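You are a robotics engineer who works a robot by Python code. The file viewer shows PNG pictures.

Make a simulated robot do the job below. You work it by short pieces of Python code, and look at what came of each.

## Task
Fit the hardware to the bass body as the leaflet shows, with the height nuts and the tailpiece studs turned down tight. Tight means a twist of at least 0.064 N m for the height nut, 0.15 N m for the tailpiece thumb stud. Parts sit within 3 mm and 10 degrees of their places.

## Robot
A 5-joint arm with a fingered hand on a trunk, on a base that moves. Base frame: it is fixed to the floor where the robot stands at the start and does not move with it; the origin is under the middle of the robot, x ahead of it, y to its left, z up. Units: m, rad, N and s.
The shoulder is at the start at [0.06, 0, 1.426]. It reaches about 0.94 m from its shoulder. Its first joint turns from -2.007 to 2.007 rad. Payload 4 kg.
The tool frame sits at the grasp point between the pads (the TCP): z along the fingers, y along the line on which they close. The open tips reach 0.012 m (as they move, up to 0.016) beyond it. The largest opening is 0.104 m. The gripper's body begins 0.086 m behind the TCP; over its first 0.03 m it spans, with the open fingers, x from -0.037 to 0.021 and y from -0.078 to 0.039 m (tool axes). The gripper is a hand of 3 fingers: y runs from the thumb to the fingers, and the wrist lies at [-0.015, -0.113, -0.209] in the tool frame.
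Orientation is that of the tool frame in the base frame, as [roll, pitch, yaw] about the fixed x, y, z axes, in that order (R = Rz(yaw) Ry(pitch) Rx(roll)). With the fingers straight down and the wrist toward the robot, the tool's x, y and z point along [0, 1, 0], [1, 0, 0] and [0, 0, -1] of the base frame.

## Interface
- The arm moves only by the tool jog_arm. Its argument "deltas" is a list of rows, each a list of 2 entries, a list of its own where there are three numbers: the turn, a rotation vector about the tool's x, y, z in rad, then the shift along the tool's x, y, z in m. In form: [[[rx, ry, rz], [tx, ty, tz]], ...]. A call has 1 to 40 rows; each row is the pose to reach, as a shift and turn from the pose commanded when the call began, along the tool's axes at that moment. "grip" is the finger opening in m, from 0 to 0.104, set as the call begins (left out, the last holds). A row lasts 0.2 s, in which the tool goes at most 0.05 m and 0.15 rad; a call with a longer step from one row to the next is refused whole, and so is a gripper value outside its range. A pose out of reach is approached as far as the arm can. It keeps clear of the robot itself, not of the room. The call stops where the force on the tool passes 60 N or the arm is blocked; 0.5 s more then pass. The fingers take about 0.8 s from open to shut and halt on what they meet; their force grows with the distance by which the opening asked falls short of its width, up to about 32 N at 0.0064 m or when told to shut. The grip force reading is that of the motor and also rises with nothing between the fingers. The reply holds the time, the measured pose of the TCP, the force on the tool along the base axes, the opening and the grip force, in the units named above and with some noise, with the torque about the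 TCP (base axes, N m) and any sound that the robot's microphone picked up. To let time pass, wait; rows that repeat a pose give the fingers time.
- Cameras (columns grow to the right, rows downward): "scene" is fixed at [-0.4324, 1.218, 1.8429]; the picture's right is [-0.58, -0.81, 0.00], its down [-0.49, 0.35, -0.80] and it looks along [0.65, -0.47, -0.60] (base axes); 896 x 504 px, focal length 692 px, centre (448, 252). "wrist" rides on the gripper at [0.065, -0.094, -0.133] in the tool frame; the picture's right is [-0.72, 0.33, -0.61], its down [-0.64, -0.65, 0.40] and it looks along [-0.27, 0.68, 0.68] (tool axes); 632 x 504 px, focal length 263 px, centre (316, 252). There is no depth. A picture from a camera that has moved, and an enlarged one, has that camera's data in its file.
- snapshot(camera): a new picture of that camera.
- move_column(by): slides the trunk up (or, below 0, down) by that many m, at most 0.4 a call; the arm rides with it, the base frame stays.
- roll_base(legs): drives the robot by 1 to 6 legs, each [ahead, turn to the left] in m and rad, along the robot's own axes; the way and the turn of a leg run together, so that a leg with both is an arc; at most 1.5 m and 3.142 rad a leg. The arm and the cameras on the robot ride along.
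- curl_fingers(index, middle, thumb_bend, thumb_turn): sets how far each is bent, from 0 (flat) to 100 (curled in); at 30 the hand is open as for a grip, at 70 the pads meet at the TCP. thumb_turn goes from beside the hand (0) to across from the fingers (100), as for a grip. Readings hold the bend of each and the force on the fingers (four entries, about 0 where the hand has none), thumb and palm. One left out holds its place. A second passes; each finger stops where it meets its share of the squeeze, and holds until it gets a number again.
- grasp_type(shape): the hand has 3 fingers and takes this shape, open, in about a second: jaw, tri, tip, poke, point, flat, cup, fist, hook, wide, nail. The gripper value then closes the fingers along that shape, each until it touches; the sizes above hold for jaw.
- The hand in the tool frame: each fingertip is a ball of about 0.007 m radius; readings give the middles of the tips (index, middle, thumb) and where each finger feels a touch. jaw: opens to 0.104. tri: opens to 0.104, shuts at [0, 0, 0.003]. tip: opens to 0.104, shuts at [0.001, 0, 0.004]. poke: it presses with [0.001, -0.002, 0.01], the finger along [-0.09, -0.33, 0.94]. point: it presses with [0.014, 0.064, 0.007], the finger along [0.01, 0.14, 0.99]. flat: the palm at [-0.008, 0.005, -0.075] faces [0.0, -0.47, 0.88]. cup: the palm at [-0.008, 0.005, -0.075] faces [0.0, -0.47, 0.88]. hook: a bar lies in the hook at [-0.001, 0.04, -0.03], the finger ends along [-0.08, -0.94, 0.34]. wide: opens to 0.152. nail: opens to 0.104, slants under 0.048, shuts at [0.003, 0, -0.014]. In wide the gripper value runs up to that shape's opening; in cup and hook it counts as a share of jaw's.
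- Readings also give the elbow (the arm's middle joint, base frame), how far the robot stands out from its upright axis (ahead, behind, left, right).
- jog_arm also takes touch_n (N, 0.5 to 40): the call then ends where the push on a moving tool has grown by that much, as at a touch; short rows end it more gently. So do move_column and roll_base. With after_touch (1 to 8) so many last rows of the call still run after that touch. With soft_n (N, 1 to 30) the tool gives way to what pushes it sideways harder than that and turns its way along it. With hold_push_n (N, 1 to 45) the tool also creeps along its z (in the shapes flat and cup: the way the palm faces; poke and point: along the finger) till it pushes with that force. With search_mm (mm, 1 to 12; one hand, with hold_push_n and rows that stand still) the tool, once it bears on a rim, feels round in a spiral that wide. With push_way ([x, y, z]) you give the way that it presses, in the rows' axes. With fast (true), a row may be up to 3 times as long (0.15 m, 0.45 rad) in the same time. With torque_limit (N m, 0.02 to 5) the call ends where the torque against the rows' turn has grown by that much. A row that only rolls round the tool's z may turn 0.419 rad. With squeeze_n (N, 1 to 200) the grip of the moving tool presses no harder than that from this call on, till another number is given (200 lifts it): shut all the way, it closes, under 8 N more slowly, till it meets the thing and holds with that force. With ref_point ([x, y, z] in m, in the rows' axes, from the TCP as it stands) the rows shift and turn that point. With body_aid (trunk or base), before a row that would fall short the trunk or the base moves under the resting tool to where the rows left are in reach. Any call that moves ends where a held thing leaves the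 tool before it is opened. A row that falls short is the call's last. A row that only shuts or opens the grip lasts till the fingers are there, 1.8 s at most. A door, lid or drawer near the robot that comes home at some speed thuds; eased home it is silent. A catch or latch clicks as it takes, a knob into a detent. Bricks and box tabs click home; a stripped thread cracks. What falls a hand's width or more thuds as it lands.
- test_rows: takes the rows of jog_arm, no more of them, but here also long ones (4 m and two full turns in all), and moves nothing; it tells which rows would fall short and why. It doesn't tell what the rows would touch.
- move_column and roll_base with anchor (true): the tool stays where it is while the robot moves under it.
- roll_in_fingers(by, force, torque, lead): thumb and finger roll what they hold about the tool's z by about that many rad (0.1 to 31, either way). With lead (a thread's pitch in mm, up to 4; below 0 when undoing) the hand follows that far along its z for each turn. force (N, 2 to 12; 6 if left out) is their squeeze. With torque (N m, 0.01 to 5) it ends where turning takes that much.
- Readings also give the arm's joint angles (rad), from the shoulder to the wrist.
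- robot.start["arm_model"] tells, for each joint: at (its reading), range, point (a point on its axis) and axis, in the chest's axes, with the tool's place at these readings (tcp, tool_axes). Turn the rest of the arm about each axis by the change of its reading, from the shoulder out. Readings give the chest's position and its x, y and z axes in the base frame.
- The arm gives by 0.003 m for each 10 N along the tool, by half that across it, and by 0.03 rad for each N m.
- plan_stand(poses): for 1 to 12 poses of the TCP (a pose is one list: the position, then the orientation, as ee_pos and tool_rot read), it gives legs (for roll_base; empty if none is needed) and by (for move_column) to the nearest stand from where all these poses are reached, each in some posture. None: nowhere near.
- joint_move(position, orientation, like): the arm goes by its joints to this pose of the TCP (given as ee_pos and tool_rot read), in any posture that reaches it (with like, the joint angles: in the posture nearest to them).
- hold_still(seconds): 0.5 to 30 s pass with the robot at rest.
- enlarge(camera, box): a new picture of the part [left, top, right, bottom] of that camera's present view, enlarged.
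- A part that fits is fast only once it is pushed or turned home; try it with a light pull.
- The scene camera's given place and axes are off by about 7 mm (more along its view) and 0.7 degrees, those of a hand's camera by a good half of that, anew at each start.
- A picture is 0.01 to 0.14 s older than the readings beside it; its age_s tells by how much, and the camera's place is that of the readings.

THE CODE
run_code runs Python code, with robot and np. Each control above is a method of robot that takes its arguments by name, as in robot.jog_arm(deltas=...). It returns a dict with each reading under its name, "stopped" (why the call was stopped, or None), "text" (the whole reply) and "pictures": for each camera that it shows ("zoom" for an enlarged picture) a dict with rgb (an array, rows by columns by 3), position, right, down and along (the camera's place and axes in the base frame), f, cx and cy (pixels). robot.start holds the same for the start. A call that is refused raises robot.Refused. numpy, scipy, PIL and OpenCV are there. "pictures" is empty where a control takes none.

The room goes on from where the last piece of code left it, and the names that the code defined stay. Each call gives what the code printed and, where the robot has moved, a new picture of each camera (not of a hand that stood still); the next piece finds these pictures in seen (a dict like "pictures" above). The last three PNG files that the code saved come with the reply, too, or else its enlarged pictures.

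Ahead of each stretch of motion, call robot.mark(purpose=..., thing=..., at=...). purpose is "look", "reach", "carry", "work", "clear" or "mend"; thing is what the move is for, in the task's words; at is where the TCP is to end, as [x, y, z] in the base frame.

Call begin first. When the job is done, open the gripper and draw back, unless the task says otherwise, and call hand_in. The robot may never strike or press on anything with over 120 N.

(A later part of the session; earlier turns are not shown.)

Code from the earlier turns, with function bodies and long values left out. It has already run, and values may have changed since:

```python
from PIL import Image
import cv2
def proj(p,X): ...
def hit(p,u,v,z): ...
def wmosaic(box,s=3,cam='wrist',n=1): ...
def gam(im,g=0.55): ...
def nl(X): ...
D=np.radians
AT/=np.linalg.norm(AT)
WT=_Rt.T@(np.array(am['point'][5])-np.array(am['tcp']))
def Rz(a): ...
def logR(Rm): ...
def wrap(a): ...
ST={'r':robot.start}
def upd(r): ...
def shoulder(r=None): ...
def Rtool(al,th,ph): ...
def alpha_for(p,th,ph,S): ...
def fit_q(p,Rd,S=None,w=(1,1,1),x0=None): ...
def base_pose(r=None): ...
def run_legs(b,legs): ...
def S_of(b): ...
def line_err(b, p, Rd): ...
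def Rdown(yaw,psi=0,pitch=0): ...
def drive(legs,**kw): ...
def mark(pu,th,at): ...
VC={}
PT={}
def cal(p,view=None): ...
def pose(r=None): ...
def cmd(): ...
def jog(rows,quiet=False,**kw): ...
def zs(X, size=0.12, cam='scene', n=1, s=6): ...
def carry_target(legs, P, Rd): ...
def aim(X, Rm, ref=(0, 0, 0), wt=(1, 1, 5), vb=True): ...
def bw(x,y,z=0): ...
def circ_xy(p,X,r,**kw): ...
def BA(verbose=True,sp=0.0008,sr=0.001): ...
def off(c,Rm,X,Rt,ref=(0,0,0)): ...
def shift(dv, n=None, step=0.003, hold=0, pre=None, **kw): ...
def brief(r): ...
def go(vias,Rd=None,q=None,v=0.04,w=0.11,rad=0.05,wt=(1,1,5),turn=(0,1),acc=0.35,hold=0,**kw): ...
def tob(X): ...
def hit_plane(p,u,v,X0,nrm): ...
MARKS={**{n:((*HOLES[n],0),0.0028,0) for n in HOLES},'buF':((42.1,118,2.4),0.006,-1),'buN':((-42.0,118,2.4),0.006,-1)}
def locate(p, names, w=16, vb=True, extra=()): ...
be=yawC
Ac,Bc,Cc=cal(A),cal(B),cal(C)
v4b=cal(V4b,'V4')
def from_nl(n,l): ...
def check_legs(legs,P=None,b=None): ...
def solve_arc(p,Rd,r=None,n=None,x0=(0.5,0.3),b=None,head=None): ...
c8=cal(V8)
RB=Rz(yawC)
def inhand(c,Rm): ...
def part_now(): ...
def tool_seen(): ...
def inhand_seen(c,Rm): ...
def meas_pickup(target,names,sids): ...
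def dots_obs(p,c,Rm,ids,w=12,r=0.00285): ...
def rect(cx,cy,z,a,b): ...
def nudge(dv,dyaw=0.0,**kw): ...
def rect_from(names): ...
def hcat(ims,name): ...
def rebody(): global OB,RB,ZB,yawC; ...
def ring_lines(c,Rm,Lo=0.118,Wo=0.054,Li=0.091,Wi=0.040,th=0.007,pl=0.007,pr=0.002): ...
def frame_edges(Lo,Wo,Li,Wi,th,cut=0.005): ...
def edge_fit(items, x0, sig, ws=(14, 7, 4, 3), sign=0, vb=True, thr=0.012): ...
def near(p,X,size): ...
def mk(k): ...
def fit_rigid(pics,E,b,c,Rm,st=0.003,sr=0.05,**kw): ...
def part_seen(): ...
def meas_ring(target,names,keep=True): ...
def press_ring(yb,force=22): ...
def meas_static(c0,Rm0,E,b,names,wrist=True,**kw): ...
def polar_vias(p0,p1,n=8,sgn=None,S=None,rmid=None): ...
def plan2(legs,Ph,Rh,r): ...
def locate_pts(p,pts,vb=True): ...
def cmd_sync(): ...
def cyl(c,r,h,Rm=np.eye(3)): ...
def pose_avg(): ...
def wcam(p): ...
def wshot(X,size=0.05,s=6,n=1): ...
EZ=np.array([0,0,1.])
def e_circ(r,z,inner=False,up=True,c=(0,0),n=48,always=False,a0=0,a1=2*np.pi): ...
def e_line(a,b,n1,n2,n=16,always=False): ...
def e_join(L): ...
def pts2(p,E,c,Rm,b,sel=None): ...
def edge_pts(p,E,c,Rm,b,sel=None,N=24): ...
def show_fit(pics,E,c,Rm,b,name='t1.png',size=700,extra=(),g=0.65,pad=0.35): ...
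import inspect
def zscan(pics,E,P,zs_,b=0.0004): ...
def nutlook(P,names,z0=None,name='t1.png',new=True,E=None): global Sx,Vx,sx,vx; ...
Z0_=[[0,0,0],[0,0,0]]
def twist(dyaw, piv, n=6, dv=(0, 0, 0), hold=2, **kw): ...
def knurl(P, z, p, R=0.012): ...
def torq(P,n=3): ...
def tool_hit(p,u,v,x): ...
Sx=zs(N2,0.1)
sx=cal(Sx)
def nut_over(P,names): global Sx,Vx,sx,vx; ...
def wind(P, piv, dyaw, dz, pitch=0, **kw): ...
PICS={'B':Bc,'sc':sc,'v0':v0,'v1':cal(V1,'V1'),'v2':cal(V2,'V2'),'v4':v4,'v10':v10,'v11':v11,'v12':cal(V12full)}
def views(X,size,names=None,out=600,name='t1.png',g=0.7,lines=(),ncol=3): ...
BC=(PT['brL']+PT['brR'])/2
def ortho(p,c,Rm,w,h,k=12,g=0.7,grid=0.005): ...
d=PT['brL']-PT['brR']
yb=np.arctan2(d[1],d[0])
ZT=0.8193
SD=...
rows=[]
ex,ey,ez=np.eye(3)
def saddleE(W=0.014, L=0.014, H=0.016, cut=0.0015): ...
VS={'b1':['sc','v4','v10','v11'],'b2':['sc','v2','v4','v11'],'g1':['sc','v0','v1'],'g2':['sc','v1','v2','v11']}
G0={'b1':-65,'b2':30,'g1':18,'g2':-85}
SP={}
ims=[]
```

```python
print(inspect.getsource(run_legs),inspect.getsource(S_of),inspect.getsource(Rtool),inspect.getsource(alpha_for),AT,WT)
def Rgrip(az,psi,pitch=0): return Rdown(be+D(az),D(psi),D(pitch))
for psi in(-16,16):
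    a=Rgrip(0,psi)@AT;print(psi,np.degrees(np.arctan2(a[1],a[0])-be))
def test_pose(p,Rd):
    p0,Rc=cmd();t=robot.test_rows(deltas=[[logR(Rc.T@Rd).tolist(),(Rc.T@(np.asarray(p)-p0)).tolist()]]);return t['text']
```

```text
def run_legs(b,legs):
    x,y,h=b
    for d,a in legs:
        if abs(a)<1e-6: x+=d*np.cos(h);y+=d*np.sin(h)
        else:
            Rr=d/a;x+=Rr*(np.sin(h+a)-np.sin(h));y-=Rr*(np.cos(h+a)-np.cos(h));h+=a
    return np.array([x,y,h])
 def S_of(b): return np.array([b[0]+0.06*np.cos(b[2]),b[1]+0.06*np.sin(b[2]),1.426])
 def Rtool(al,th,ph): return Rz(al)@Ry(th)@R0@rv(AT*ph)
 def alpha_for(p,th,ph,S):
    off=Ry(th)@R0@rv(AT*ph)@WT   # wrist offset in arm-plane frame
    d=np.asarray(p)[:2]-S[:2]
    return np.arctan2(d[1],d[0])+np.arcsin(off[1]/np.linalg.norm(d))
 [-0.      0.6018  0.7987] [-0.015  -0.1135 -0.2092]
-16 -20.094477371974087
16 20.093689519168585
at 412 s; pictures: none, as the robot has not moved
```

```python
PSI=-17
Rh=Rgrip(0,PSI);Ph=BC+[0,0,0.05]
L=plan2([[0.0,D(-85)],[0.27,D(25)]],Ph,Rh,0.40);check_legs(L,pose()[0])
pc,Rc_=carry_target(L,Ph,Rh);print(pc,test_pose(pc,Rc_))
pc2,_=carry_target(L,Ph-[0,0,0.05],Rh);print(test_pose(pc2,Rc_))
b1=run_legs(base_pose(),L)
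Rp=Rgrip(90,PSI);Pp=bw(0,62,45)
L2=solve_arc(Pp,Rp,r=0.64,x0=(0.35,1.0),b=b1);check_legs(L2,b=b1)
pc3,Rc3=carry_target(L+L2,Pp-[0,0,0.03],Rp);print(test_pose(pc3,Rc3))
```

```text
legs [[-0.011, -1.484], [0.261, 0.436]] [-0.  0.]
base nl [0.065  0.5688] head -83.3 r 0.4 q1 61.7
  clear {'legL': 0.159, 'legR': 0.558, 'wall': 0.609, 'edge': 0.142, 'stool': 0.374}
  hand nl [[0.55, 0.99], [0.58, 0.81], [0.55, 0.64], [0.45, 0.49], [0.3, 0.38], [0.3, 0.38], [0.33, 0.35], [0.37, 0.31], [0.4, 0.28], [0.44, 0.26]]
[0.1992 1.1232 0.8812] every row is in reach
fingertips at the last pose, as now bent (base frame): [[0.197, 1.139, 0.893], [0.19, 1.124, 0.94], [0.188, 1.107, 0.894]]
every row is in reach
fingertips at the last pose, as now bent (base frame): [[0.197, 1.139, 0.843], [0.19, 1.124, 0.89], [0.188, 1.107, 0.844]]
legs [[0.342, 1.627]] [-0. -0.]
base nl [0.3101 0.3861] head 9.9 r 0.64 q1 58.7
  clear {'legL': 0.362, 'legR': 0.299, 'wall': 0.423, 'edge': 0.134, 'stool': 0.606}
every row is in reach
fingertips at the last pose, as now bent (base frame): [[0.371, 1.308, 0.891], [0.363, 1.293, 0.938], [0.361, 1.277, 0.892]]
at 412 s; pictures: scene, wrist
```

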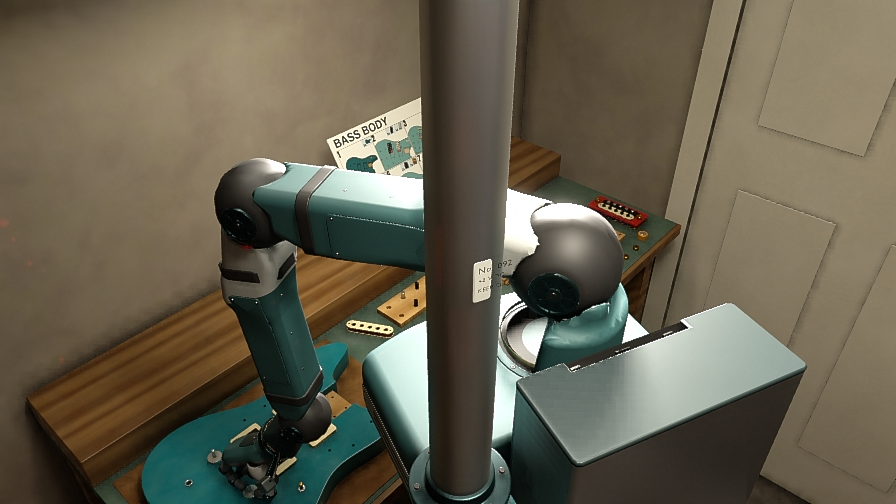

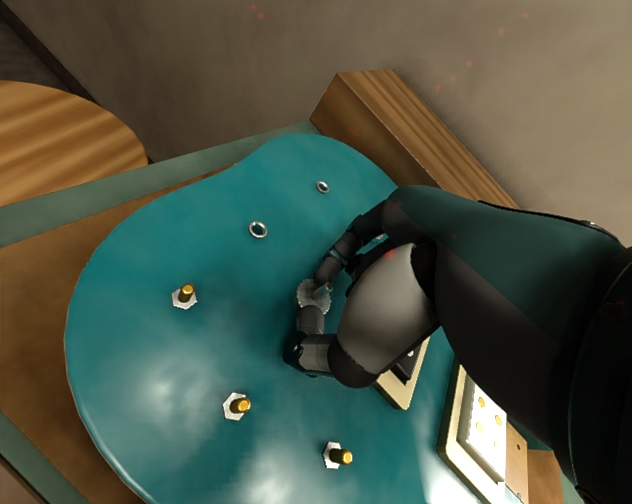

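```python
mark('clear','height nut',bw(-50,62,60))
r=jog([Z0_]*1,grip=0.034,squeeze_n=200)
p0,Rc=cmd();pcz=pc.copy();pcz[2]=0.925
mark('reach','bridge',BC)
r=go([p0+[0,0,0.05],pcz],Rd=Rc_,rad=0.025,turn=(0.15,1))
r=upd(robot.grasp_type(shape='tip'))
L=plan2(L,Ph,Rh,0.40)
r=drive(L)
print(line_err(base_pose(),Ph,Rh),pose()[0]-Ph)
```

```text
t 413.8 p [0.2977 1.0956 0.8628] yawY 28.07 z [-0.0755  0.0943] F [-0.5, 0.5, 0.1] T [0.03, 0.0, 0.01] gap 0.0342 gf 0.0 ff [0.0, 0.0, 0.1, 0.0, 0.0, 0.0] | mean force: [0.65, -0.89, 0.28]
t 416.4 p [0.1992 1.1242 0.9262] yawY 73.88 z [ 0.2804 -0.0805] F [0.7, 0.1, -0.1] T [-0.01, 0.0, -0.02] gap 0.0341 gf 0.1 ff [0.1, 0.0, 0.1, 0.1, 0.0, 0.0] | 
legs [[-0.013, -1.484], [0.263, 0.436]] [0. 0.]
base nl [0.065  0.5688] head -83.3 r 0.4 q1 61.7
t 423.2 p [0.3517 0.4671 0.9257] yawY 15.34 z [ 0.0788 -0.2818] F [-0.7, -0.4, -0.7] T [0.0, -0.04, -0.02] gap 0.1011 gf 0.1 ff [0.1, 0.0, 0.1, 0.0, 0.0, 0.0] | 
  base [-0.0676  0.567  -1.1885] [0.0709 0.5666] -82.0249613309163
-0.0007204212261032183 [0.0062 0.0076 0.0443]
at 423 s; pictures: scene, wrist
```

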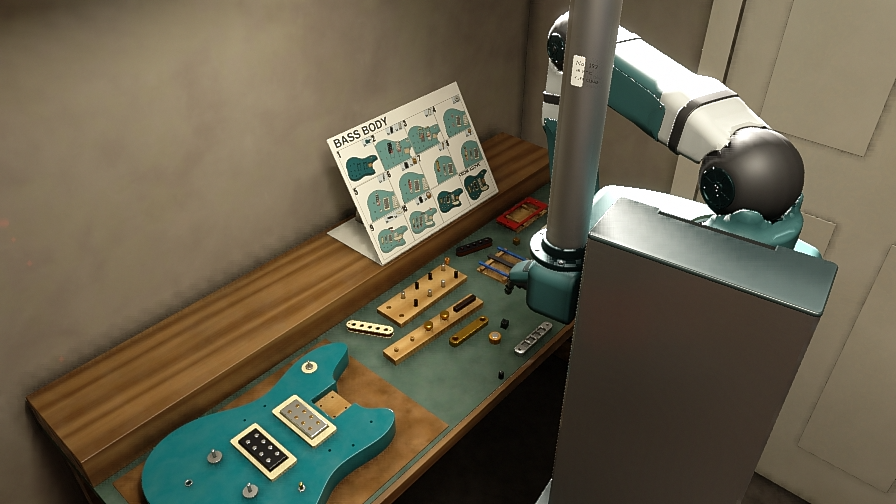

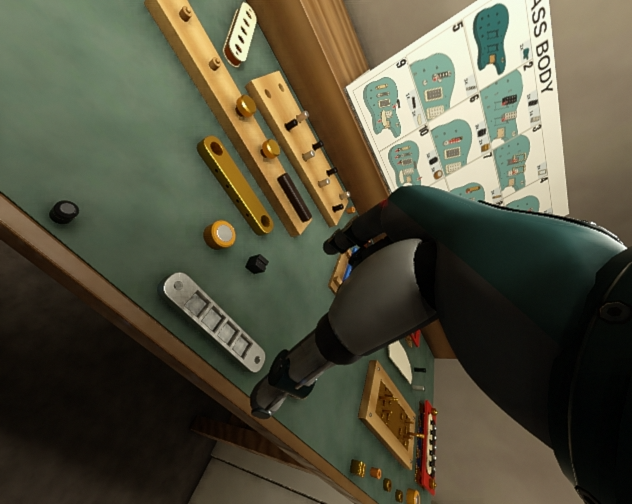

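```python
def barE(Lh,Wh,rc,H,holes=(),rh=0.00355,pockets=(),ph=0.0083):
    E=[]
    for s in(1,-1):
        for z,nz in((0,ez),(-H,-ez)):
            E.append(e_line([-(Lh-rc),s*Wh,z],[Lh-rc,s*Wh,z],s*ey,nz,30))
            for t in(1,-1):
                a0={(1,1):0,(-1,1):np.pi/2,(-1,-1):np.pi,(1,-1):1.5*np.pi}[(s,t)]
                E.append(e_circ(rc-0.0001,z,up=z==0,c=(s*(Lh-rc),t*(Wh-rc)),n=8,a0=a0,a1=a0+np.pi/2))
    for hx in holes: E.append(e_circ(rh,0,inner=True,c=(hx,0),n=20))
    for px in pockets:
        for s in(1,-1):
            E.append(e_line([px-ph+0.001,s*ph,0],[px+ph-0.001,s*ph,0],-s*ey,ez,5));E.append(e_line([px+s*ph,-ph+0.001,0],[px+s*ph,ph-0.001,0],-s*ex,ez,5))
    return e_join(E)
BRG=barE(0.059,0.011,0.009,0.012,holes=(0.05,-0.05),pockets=(0.0095,-0.0095,0.0285,-0.0285))
V14=wmosaic([20,0,600,504],s=4);v14=cal(V14);PICS['v14']=v14
c,Rm=fit_rigid([v14],BRG,0.0003,BC,Rz(yb),st=[0.002,0.002,0.0003],sr=[0.003,0.003,0.02],ws=(14,7,4,3))
print(c-BC,np.degrees(logR(Rm@Rz(-yb))))
show_fit([v14],BRG,c,Rm,0.0003,size=900,pad=0.1)
print(ST['r']['fingertips'])
```

```text
edge fit n 144 inl 117 med 0.41 sd [0.22 0.15 0.45 4.92 3.   2.24]
[ 0.001  -0.0028 -0.0025] [-0.7659  0.0419 -0.2059]
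[[-0.0003, 0.0576, 0.002], [-0.0085, -0.0042, -0.0472], [-0.0001, -0.0605, 0.0014]]
at 423 s; pictures: t1.png
```

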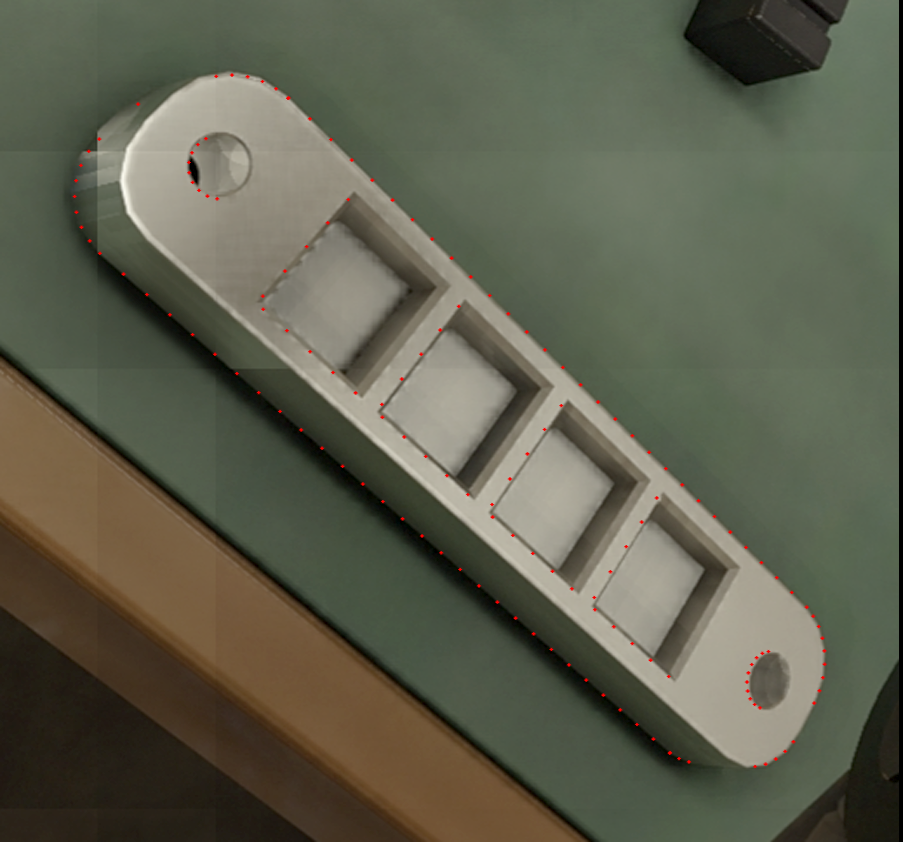

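```python
def barE(Lh,Wh,rc,H,holes=(),rh=0.00355,pockets=(),ph=0.0083):
    E=[]
    for s in(1,-1):
        for z,nz in((0,ez),(-H,-ez)):
            E.append(e_line([-(Lh-rc),s*Wh,z],[Lh-rc,s*Wh,z],s*ey,nz,30))
            for t in(1,-1):
                a0={(1,1):0,(-1,1):np.pi/2,(-1,-1):np.pi,(1,-1):1.5*np.pi}[(s,t)]
                E.append(e_circ(rc-0.0001,z,up=z==0,c=(s*(Lh-rc),t*(Wh-rc)),n=8,a0=a0,a1=a0+np.pi/2))
    for hx in holes: E.append(e_circ(rh-0.0001,0,inner=True,c=(hx,0),n=20,always=True))
    for px in pockets:
        for s in(1,-1):
            E.append(e_line([px-ph+0.001,s*ph,0],[px+ph-0.001,s*ph,0],-s*ey,ez,5,True));E.append(e_line([px+s*ph,-ph+0.001,0],[px+s*ph,ph-0.001,0],-s*ex,ez,5,True))
    return e_join(E)
BRG=barE(0.059,0.011,0.009,0.012,holes=(0.05,-0.05),pockets=(0.0095,-0.0095,0.0285,-0.0285),ph=0.0082)
def fit_flat(pics,E,b,c,yaw,st=0.003,sy=0.05,**kw):
    fn=lambda x:(E,c+[x[0],x[1],0],Rz(yaw+x[2]),b)
    x=edge_fit([(p,fn) for p in pics],np.zeros(3),np.array([st,st,sy]),**kw);return c+[x[0],x[1],0],yaw+x[2]
c,y=fit_flat([v14],BRG,0.0003,BC,yb);print(c-BC,np.degrees(y-yb))
TIP=np.array([0.0,-0.0005,0.0045])   # middle between the two tips
def grasp_pose(G,Rd,mid=TIP):
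    S=shoulder();p=G-Rd@mid
    for k in range(3):
        q,e=fit_q(p,Rd,S,(1,1,30));Rf=Rtool(alpha_for(p,q[0],q[1],S),*q);p=G-Rf@mid
    print('resid deg',np.round(np.degrees(e),2));return p,q
G=(c+BC)/2;G[2]=ZT+0.0088
p,q=grasp_pose(G,Rh)
r=go([p+[0,0,0.045],p+[0,0,0.02]],q=q,grip=0.038,rad=0.02);print(r['fingertips'])
Vx=wmosaic([100,100,480,480],s=4);vx=cal(Vx)
c,y=fit_flat([vx],BRG,0.0003,BC,yb);print(c-BC,np.degrees(y-yb))
pp,RR=pose();print('tips mid',pp+RR@TIP-G,np.degrees(np.arctan2(RR[1,1],RR[0,1])-(y-np.pi/2)))
show_fit([vx],BRG,c,Rz(y),0.0003,size=900,pad=0.1)
```

```text
edge fit n 201 inl 145 med 0.41 sd [0.03 0.04 0.97]
[-0.0003 -0.0019  0.    ] 0.1646605420302245
resid deg [-0.03  0.   -0.  ]
t 424.4 p [0.3437 0.4587 0.8518] yawY 14.15 z [ 0.072  -0.2876] F [0.0, 0.3, -0.4] T [0.03, -0.02, -0.03] gap 0.0441 gf 0.1 ff [0.0, 0.1, 0.0, 0.0, 0.0, 0.0] | 
[[-0.0011, 0.0269, 0.0034], [-0.0085, -0.0042, -0.0472], [0.0, -0.031, 0.003]]
edge fit n 129 inl 81 med 0.72 sd [0.06 0.05 1.98]
[-0.0007 -0.001   0.    ] 0.19903294919965245
tips mid [-0.0017 -0.0011  0.0195] -0.06126267593622222
at 424 s; pictures: scene, wrist, t1.png
```

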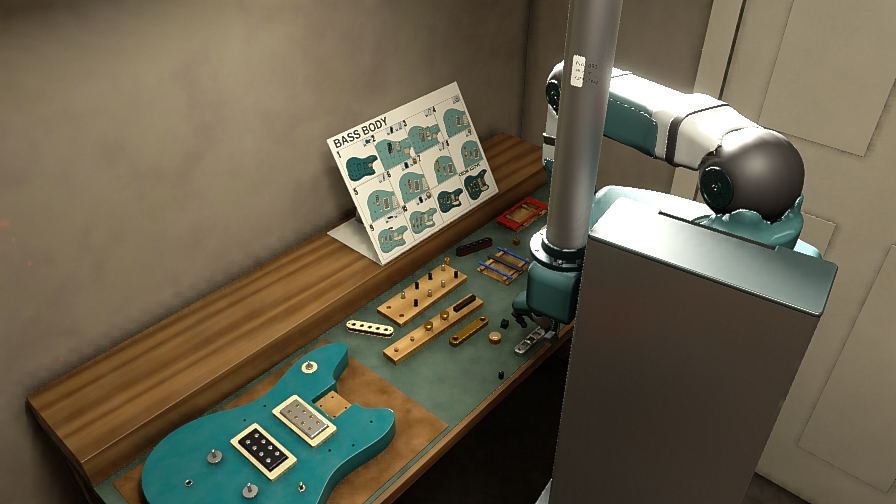

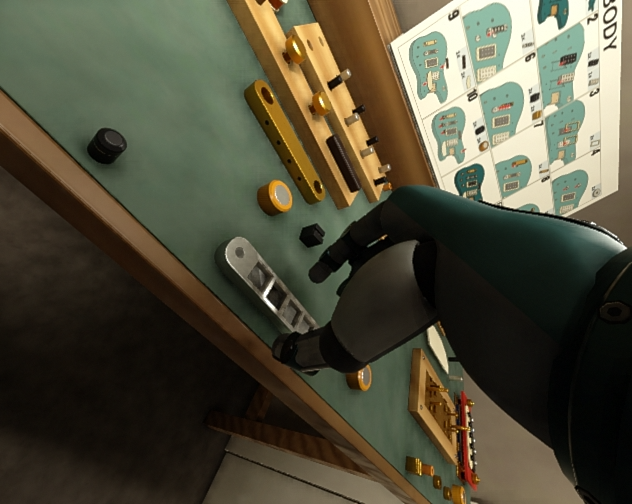

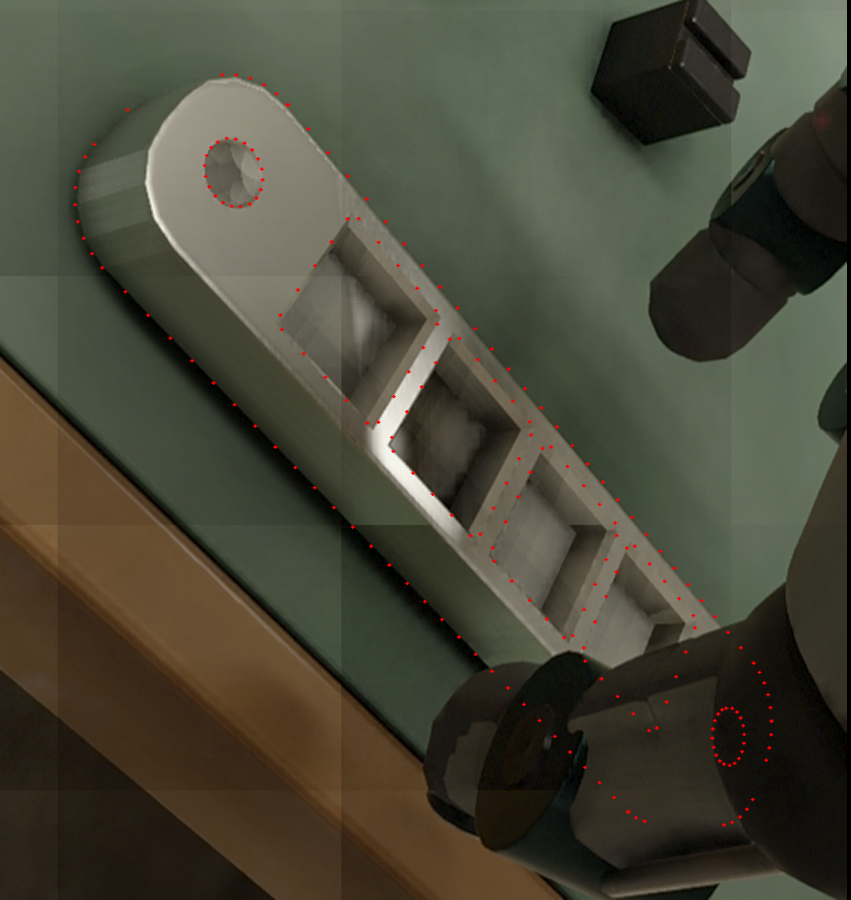

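```python
def fit_lvl(pics,E,b,c,yaw,st=(0.003,0.003,0.003),sy=0.05,**kw):
    fn=lambda x:(E,c+x[:3],Rz(yaw+x[3]),b)
    x=edge_fit([(p,fn) for p in pics],np.zeros(4),np.r_[st,sy],**kw);return c+x[:3],yaw+x[3]
for p_ in (v14,vx):
    c,y=fit_lvl([p_],BRG,0.0003,BC,yb,ws=(14,7,4,3,2));print(c-BC,np.degrees(y-yb))
pp,RR=pose();print('tips mid - bridge top centre, in bridge axes',Rz(y).T@(pp+RR@TIP-c))
show_fit([vx],BRG,c,Rz(y),0.0003,size=900,pad=0.1)
```

```text
edge fit n 189 inl 160 med 0.45 sd [0.14 0.11 0.26 0.98]
[ 0.0001 -0.0022 -0.0007] 0.12048921257072323
edge fit n 116 inl 89 med 0.47 sd [0.18 0.11 0.21 1.56]
[-0.0001 -0.0014 -0.0008] 0.15223208810146596
tips mid - bridge top centre, in bridge axes [-0.0001  0.0019  0.0172]
at 424 s; pictures: t1.png
```

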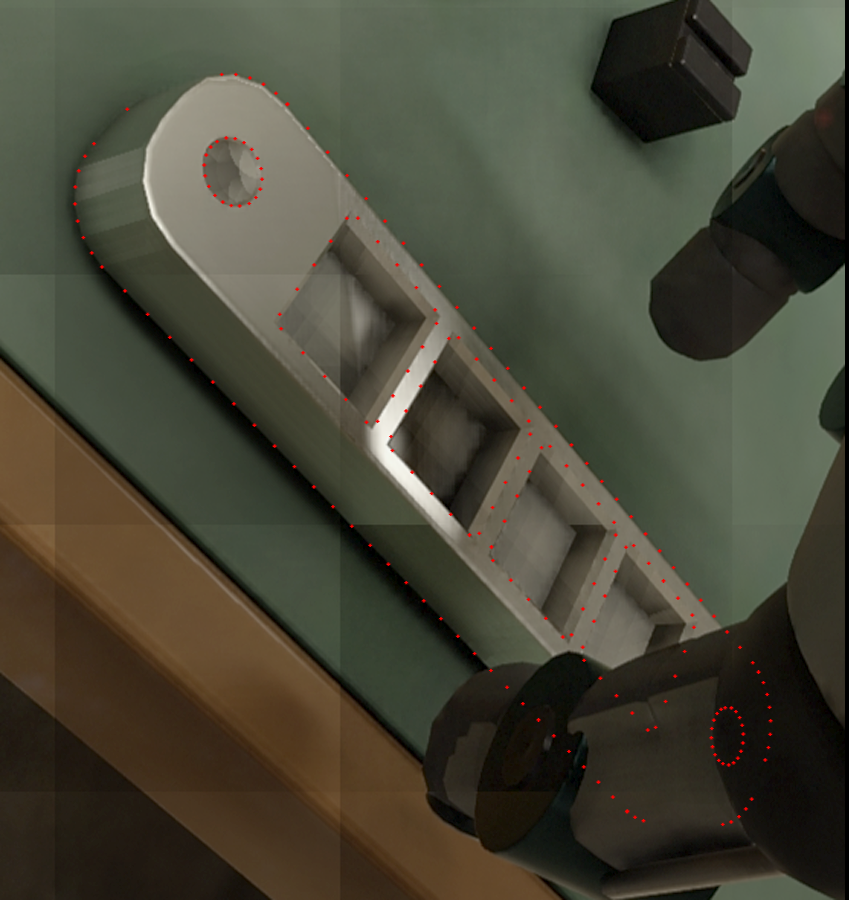

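```python
p0,Rc=cmd();d=-Rz(y)[:,1]*0.0019+[0,0,-0.0206]
r=go([p0+[d[0],d[1],-0.008],p0+d],v=0.012,rad=0.005);print(r['fingertips'])
r=jog([Z0_]*4,grip=0.0,squeeze_n=12);print(r['fingertips'])
mark('carry','bridge',bw(0,62,20))
r=shift([0,0,0.02],n=3)
def bar_inhand(E,c,Rm,box=(100,100,480,480),sr=0.1):
    global Vx,vx
    Vx=wmosaic(list(box),s=4);vx=cal(Vx);VC['now']=np.zeros(6)
    c,Rm=fit_rigid([vx],E,0.0003,c,Rm,st=0.002,sr=sr,ws=(24,12,7,4,3,2));inhand_seen(c,Rm);print('tilt deg',np.degrees(Rm[2,:2]))
    show_fit([vx],E,c,Rm,0.0003,size=900,pad=0.1);return c,Rm
c1,Rm1=bar_inhand(BRG,c+[0,0,0.02],Rz(y))
```

```text
t 425.5 p [0.3456 0.4589 0.8342] yawY 14.15 z [ 0.072  -0.2876] F [0.2, 0.3, 2.3] T [0.02, -0.02, 0.0] gap 0.0378 gf 0.1 ff [1.1, 0.1, 0.0, 0.1, 1.3, 0.0] | touch: [[0.0035, 0.0276, 0.0123], -, [0.0041, -0.0301, 0.0118]]
[[0.0003, 0.0262, 0.0043], [-0.0073, -0.0043, -0.0465], [-0.0001, -0.027, 0.0032]]
t 426.8 p [0.3461 0.4593 0.8347] yawY 14.18 z [ 0.0765 -0.2855] F [2.0, -0.4, 2.3] T [0.01, -0.08, -0.02] gap 0.0148 gf 11.8 ff [6.8, 0.0, 0.0, 0.0, 3.5, 0.0] | mean force: [0.9, 0.2, 3.32] / touch: [[0.0006, 0.0101, 0.0081], -, [0.0003, -0.0149, 0.003]]
[[0.0, 0.0121, 0.0047], [-0.0073, -0.0043, -0.0465], [0.0002, -0.0201, 0.0028]]
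t 427.9 p [0.3449 0.4594 0.851 ] yawY 14.12 z [ 0.0721 -0.2846] F [0.1, 0.5, -1.7] T [-0.01, -0.01, 0.01] gap 0.0142 gf 11.8 ff [9.2, 0.0, 0.0, 0.0, 9.3, 0.0] | touch: [[0.0009, 0.0076, 0.0037], -, [0.0003, -0.0151, 0.0029]]
edge fit n 110 inl 87 med 0.43 sd [0.18 0.11 0.2  4.02 7.32 2.81]
in hand (seen) mm [-0.15 -2.5   3.2 ] [-10.88  13.7  -90.07] lag mm [-0.13 -0.16  0.38]
tilt deg [-1.4677  1.8554]
at 428 s; pictures: scene, wrist, t1.png
```

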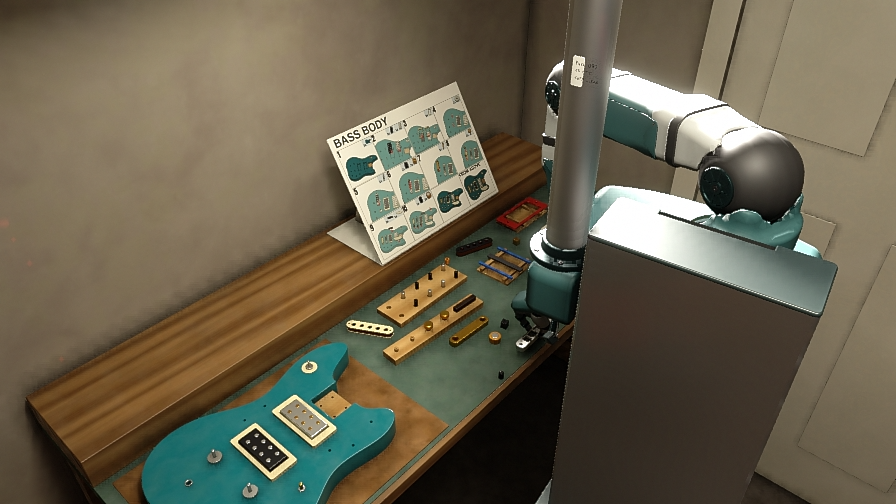

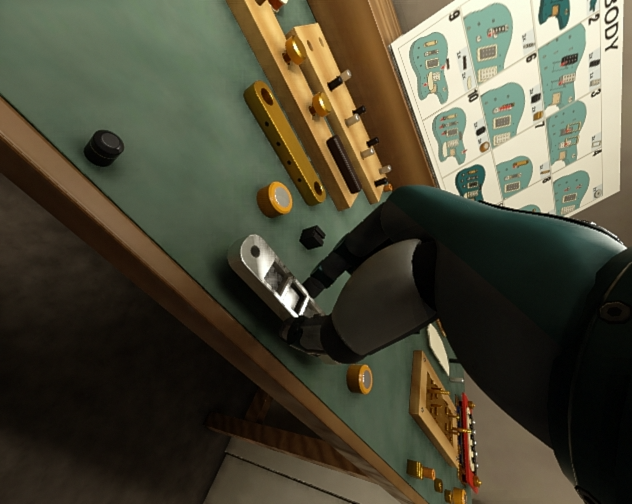

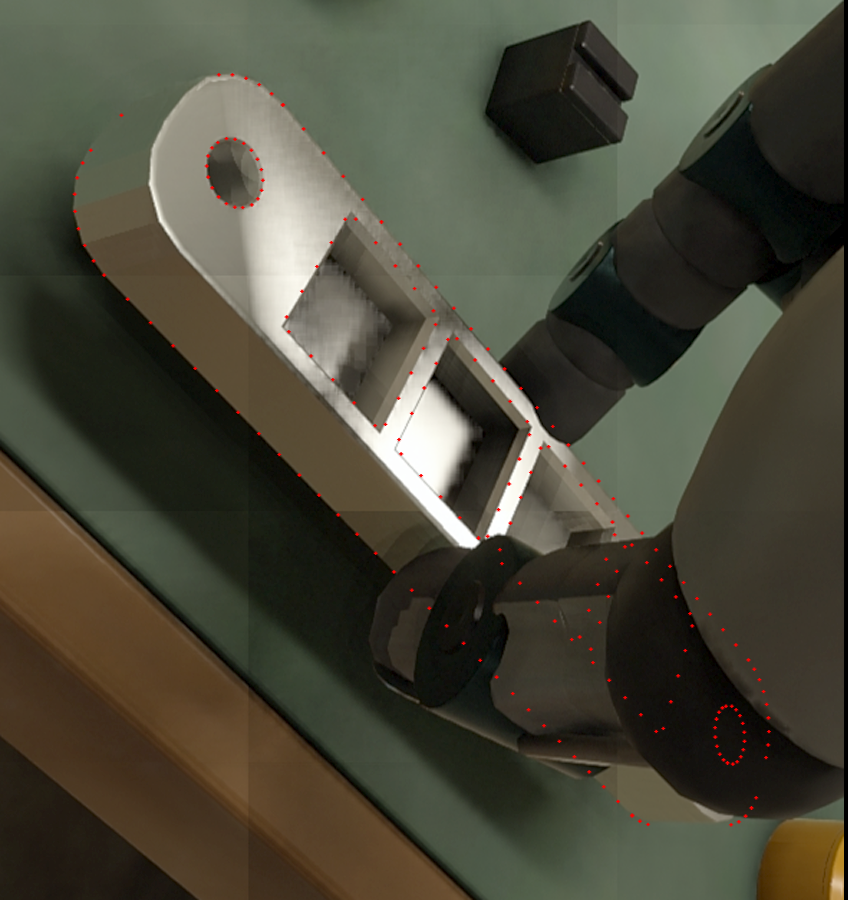

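```python
Rt_b=RB@Rz(np.pi)   # bridge axes at its place
t,Q=ST['ih'];Rp_=Rt_b@Q.T;print(np.degrees(logR(Rp_@Rp.T)))
p0,Rc=cmd();r=go([np.r_[p0[:2],0.93]],v=0.03)
L2=solve_arc(bw(0,62,45),Rp_,r=0.635,x0=(0.35,1.6));check_legs(L2,pose()[0])
r=drive(L2);print(line_err(base_pose(),bw(0,62,45),Rp_))
p,q=aim(bw(0,62,12+24.5+8),Rt_b,wt=(1,1,10))
```

```text
[ 1.488   1.7749 -0.4493]
t 429.3 p [0.3452 0.4609 0.9291] yawY 14.12 z [ 0.0726 -0.2865] F [0.3, 0.7, -1.5] T [0.0, -0.02, 0.01] gap 0.0143 gf 12.1 ff [12.0, 0.0, 0.1, 0.0, 12.0, 0.0] | touch: [[0.001, 0.0065, 0.0038], -, [0.0016, -0.0155, 0.0035]]
legs [[0.36, 1.631]] [-0. -0.]
base nl [0.3325 0.3816] head 11.4 r 0.635 q1 59.1
  clear {'legL': 0.36, 'legR': 0.289, 'wall': 0.417, 'edge': 0.108, 'stool': 0.604}
  hand nl [[0.45, 0.36], [0.53, 0.44], [0.57, 0.55], [0.56, 0.66], [0.51, 0.77]]
t 434.0 p [0.3014 0.8787 0.9299] yawY 109.24 z [0.2788 0.0979] F [-0.3, -0.7, -1.7] T [0.01, 0.04, 0.01] gap 0.0143 gf 12.1 ff [11.6, 0.0, 0.2, 0.1, 11.6, 0.0] | touch: [[0.0009, 0.0069, 0.0044], -, [0.0012, -0.0135, 0.0029]] / cut short: leg 1
  base [0.2288 0.4558 0.4721] [0.3318 0.3873] 13.12019819437636
-0.0034897803469159175
aim [0.3449 1.1103 0.912 ] resid deg [-0.01 -0.13 -0.  ]
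at 434 s; pictures: scene, wrist
```

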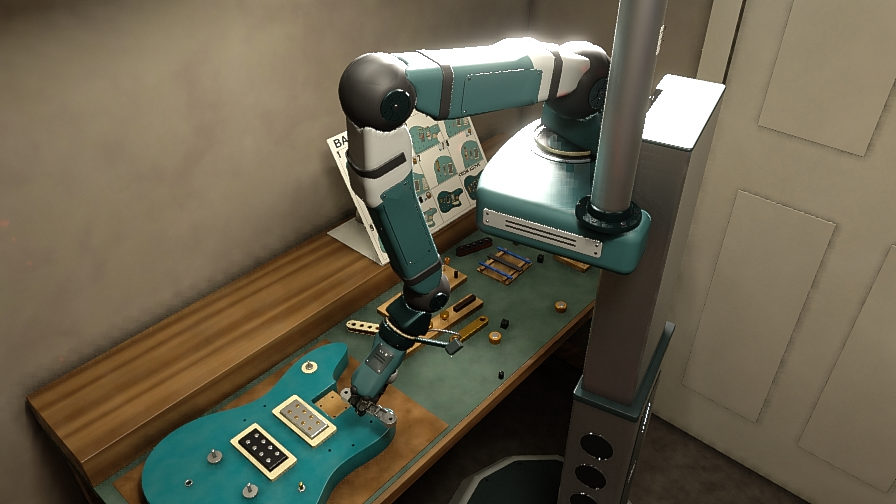

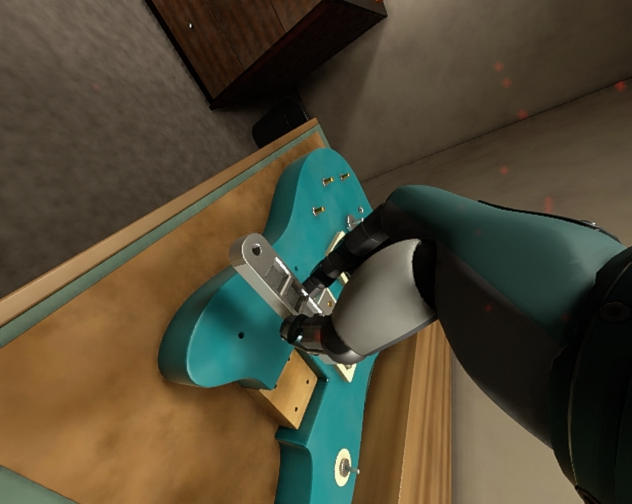

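```python
p,q=aim(bw(0,62,12+24.5+6),Rt_b,wt=(1,1,10))
p0,Rc=cmd()
r=go([np.r_[p[:2],0.93],p],q=q,rad=0.02)
def bar_over(E,names,X,Rt,size=0.16,b=0.0003,box=(20,0,500,504),ws=(20,10,6,4,3,2),use_s=True):
    global Vx,Sx,vx,sx
    Vx=wmosaic(list(box),s=4);Sx=zs(X,size,n=2);vx=locate(Vx,names);sx=cal(Sx)
    c,Rm=part_seen();print('by hand:',end=' ');off(c,Rm,X,Rt)
    c1,Rm1=fit_rigid([vx],E,b,c,Rm,st=0.002,sr=0.04,ws=ws);print('wrist:',end=' ');off(c1,Rm1,X,Rt)
    if use_s:
        c1,Rm1=fit_rigid([vx,sx],E,b,c1,Rm1,st=0.002,sr=0.04,ws=(8,5,3,2));print('both:',end=' ');off(c1,Rm1,X,Rt)
    return c1,Rm1
posts=cyl(bw(50,62,24.5),0.0028,0.0165)+cyl(bw(-50,62,24.5),0.0028,0.0165)
c1,Rm1=bar_over(BRG,['buF','buN','pg1','pg2','th1'],bw(0,62,36.5),Rt_b)
show_fit([vx,sx],BRG,c1,Rm1,0.0003,extra=posts,size=950,pad=0.08)
```

```text
aim [0.3449 1.1103 0.91  ] resid deg [-0.01 -0.13 -0.  ]
t 436.2 p [0.3466 1.1103 0.9088] yawY 103.58 z [0.2593 0.0917] F [0.4, -0.4, -1.4] T [-0.02, 0.0, 0.03] gap 0.0144 gf 11.8 ff [11.9, 0.0, 0.0, 0.0, 11.9, 0.0] | touch: [[0.0007, 0.0081, 0.0041], -, [0.0022, -0.0135, 0.0036]]
  miss buF
  miss pg1
  miss pg2
  locate [ 0.34 -0.57  0.04 -0.16 -0.15 -0.1 ] res [-0.1  0.   0.   0.1]
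by hand: off mm (body axes) [ 1.69 -2.25  5.94] deg [-0.27 -0.24  0.09]
edge fit n 74 inl 63 med 0.34 sd [0.11 0.21 0.21 9.67 3.88 2.43]
wrist: off mm (body axes) [ 0.66 -2.53  5.27] deg [13.05 -0.02 -3.5 ]
edge fit n 232 inl 199 med 0.29 sd [0.04 0.04 0.05 5.2  1.96 1.21]
both: off mm (body axes) [ 0.17 -2.1   6.57] deg [ 0.05  1.25 -2.63]
at 436 s; pictures: scene, wrist, t1.png
```

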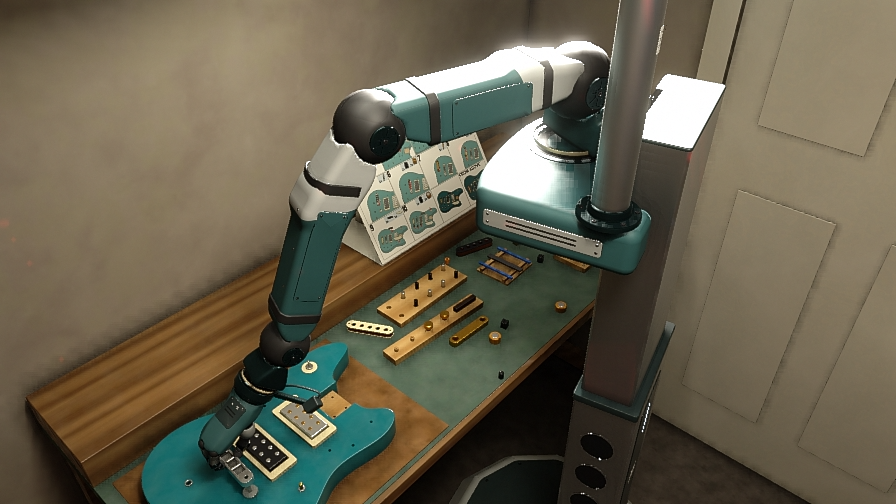

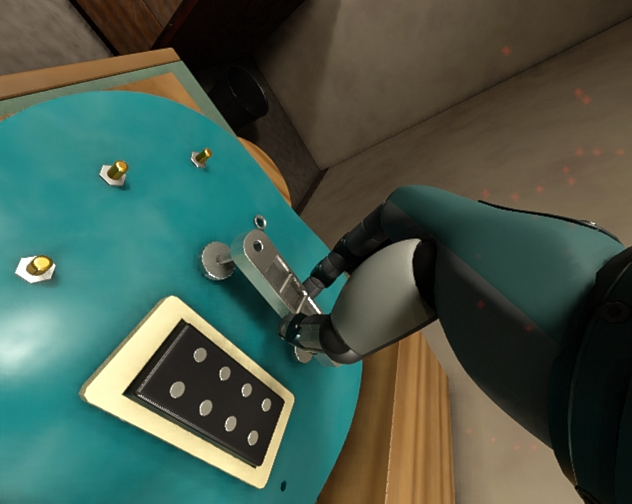

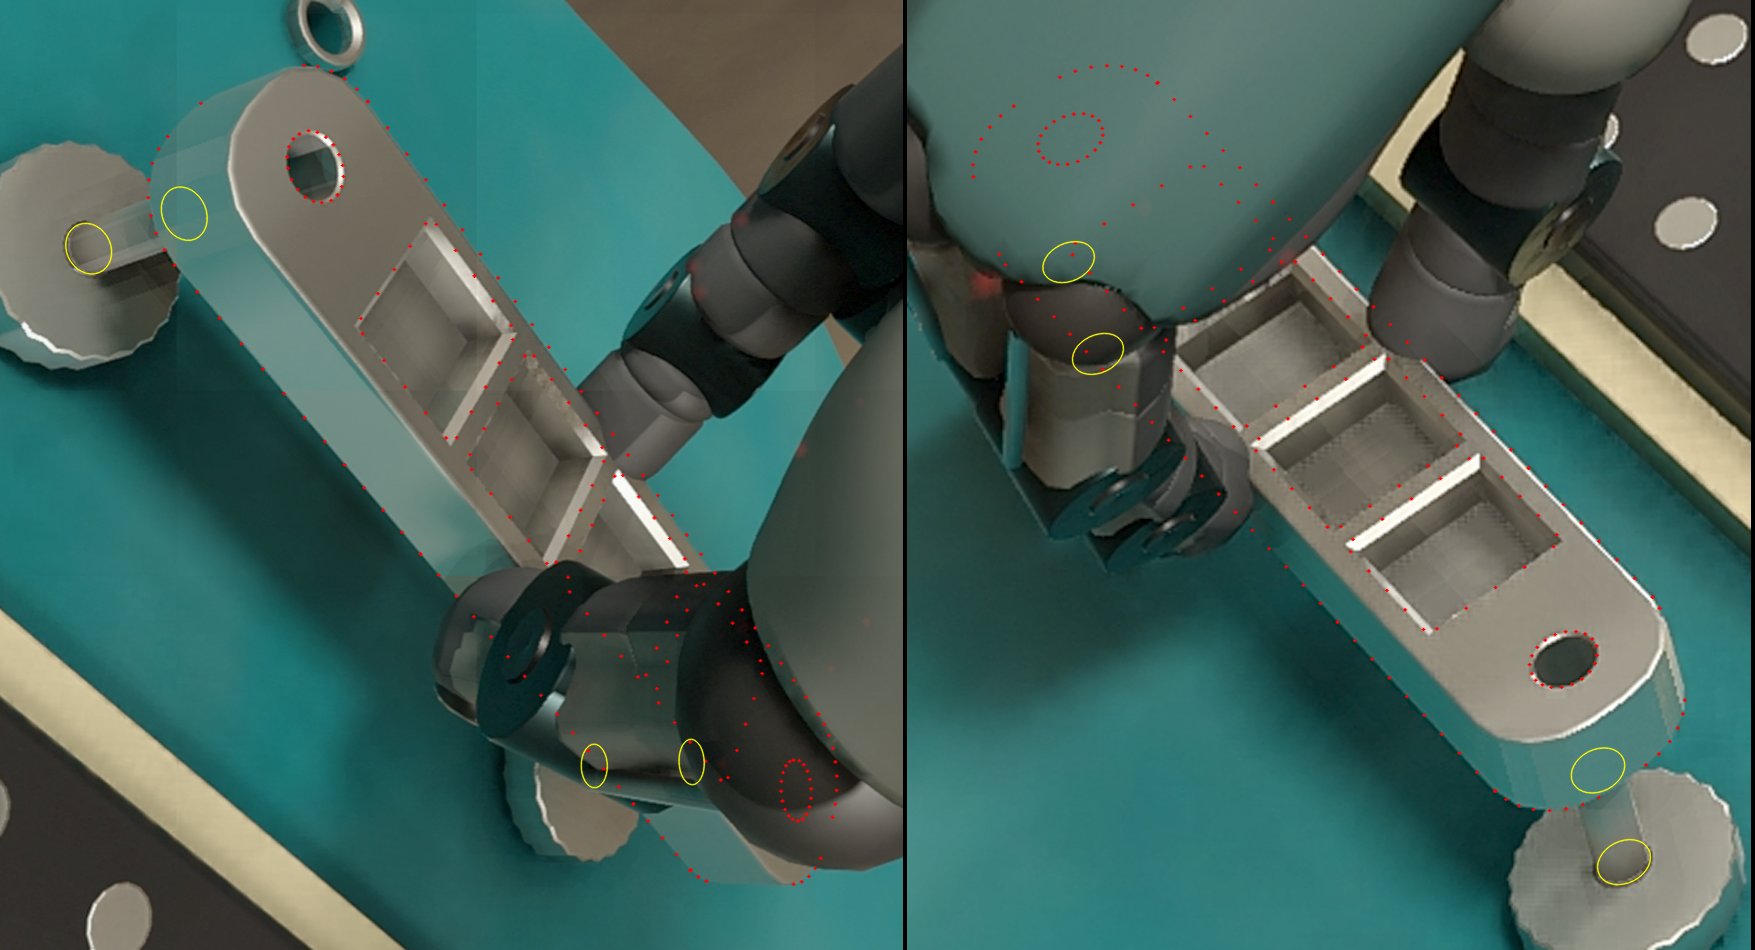

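```python
def correct(c1,Rm1,X,Rt,wt=(1,1,10),**kw):
    # move so that the part, seen at (c1,Rm1), comes to (X,Rt); differential on the commanded pose
    ps,Rs=tool_seen();ST['ih']=(Rs.T@(c1-ps),Rs.T@Rm1)
    p0,Rc=cmd();S=shoulder();q0,_=fit_q(p0,Rc,S);Rm0=Rtool(alpha_for(p0,q0[0],q0[1],S),*q0)
    Rd=Rt@Rm1.T@Rm0;v=c1-ps;p=p0+(X-c1)
    for k in range(3):
        q,e=fit_q(p,Rd,S,wt);Rf=Rtool(alpha_for(p,q[0],q[1],S),*q);p=p0+(X-c1)+v-Rf@Rm0.T@v
    print('move mm',np.round(RB.T@(p-p0)*1000,2),'resid deg',np.round(np.degrees(RB.T@e),2))
    dR=Rm0.T@Rf;d=Rc.T@(p-p0);n=max(1,int(np.ceil(max(np.linalg.norm(d)/0.004,np.linalg.norm(logR(dR))/0.04))))
    return jog([[(logR(dR)*i/n).tolist(),(d*i/n).tolist()] for i in range(1,n+1)],**kw)
r=correct(c1,Rm1,bw(0,62,36.5+2.2),Rt_b)
MARKS['nutN']=((-50,62,8),0.0118,0);MARKS['nutF']=((50,62,8),0.0118,0)
def bar_over(E,names,X,Rt,size=0.16,b=0.0003,box=(20,0,500,504),ws=(16,8,5,3,2)):
    global Vx,Sx,vx,sx
    Vx=wmosaic(list(box),s=4);Sx=zs(X,size,n=2);vx=locate(Vx,names);sx=cal(Sx)
    c,Rm=part_seen();print('by hand:',end=' ');off(c,Rm,X,Rt)
    c1,Rm1=fit_rigid([vx,sx],E,b,c,Rm,st=0.002,sr=0.03,ws=ws);print('both:',end=' ');off(c1,Rm1,X,Rt)
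    return c1,Rm1
c1,Rm1=bar_over(BRG,['buN','th1'],bw(0,62,36.5),Rt_b)
for s in(1,-1): print('hole bottom',tob(c1+Rm1@np.array([s*0.05,0,-0.012])))
show_fit([vx,sx],BRG,c1,Rm1,0.0003,extra=posts,size=950,pad=0.08)
```

```text
move mm [-0.36  2.13 -4.37] resid deg [-0.3  -0.84 -0.01]
t 437.0 p [0.344  1.1122 0.9061] yawY 105.99 z [0.2854 0.105 ] F [0.1, 0.1, 0.0] T [0.01, -0.01, -0.01] gap 0.0143 gf 12.2 ff [12.3, 0.1, 0.0, 0.0, 12.2, 0.1] | touch: [[0.0016, 0.0083, 0.0041], -, [0.001, -0.0149, 0.0029]]
  locate [ 0.51 -0.36 -1.62  0.06  0.46 -0.76] res [ 0.5  0.2 -0.5 -0. ]
by hand: off mm (body axes) [-1.15  0.41  2.15] deg [-0.13 -0.65 -0.17]
edge fit n 233 inl 201 med 0.36 sd [0.05 0.05 0.06 5.27 2.2  1.23]
both: off mm (body axes) [-0.75  0.54  2.11] deg [-0.76 -0.91  0.97]
hole bottom [-50.5445  61.5344  25.8256]
hole bottom [49.4284 63.2385 27.4096]
at 437 s; pictures: scene, wrist, t1.png
```

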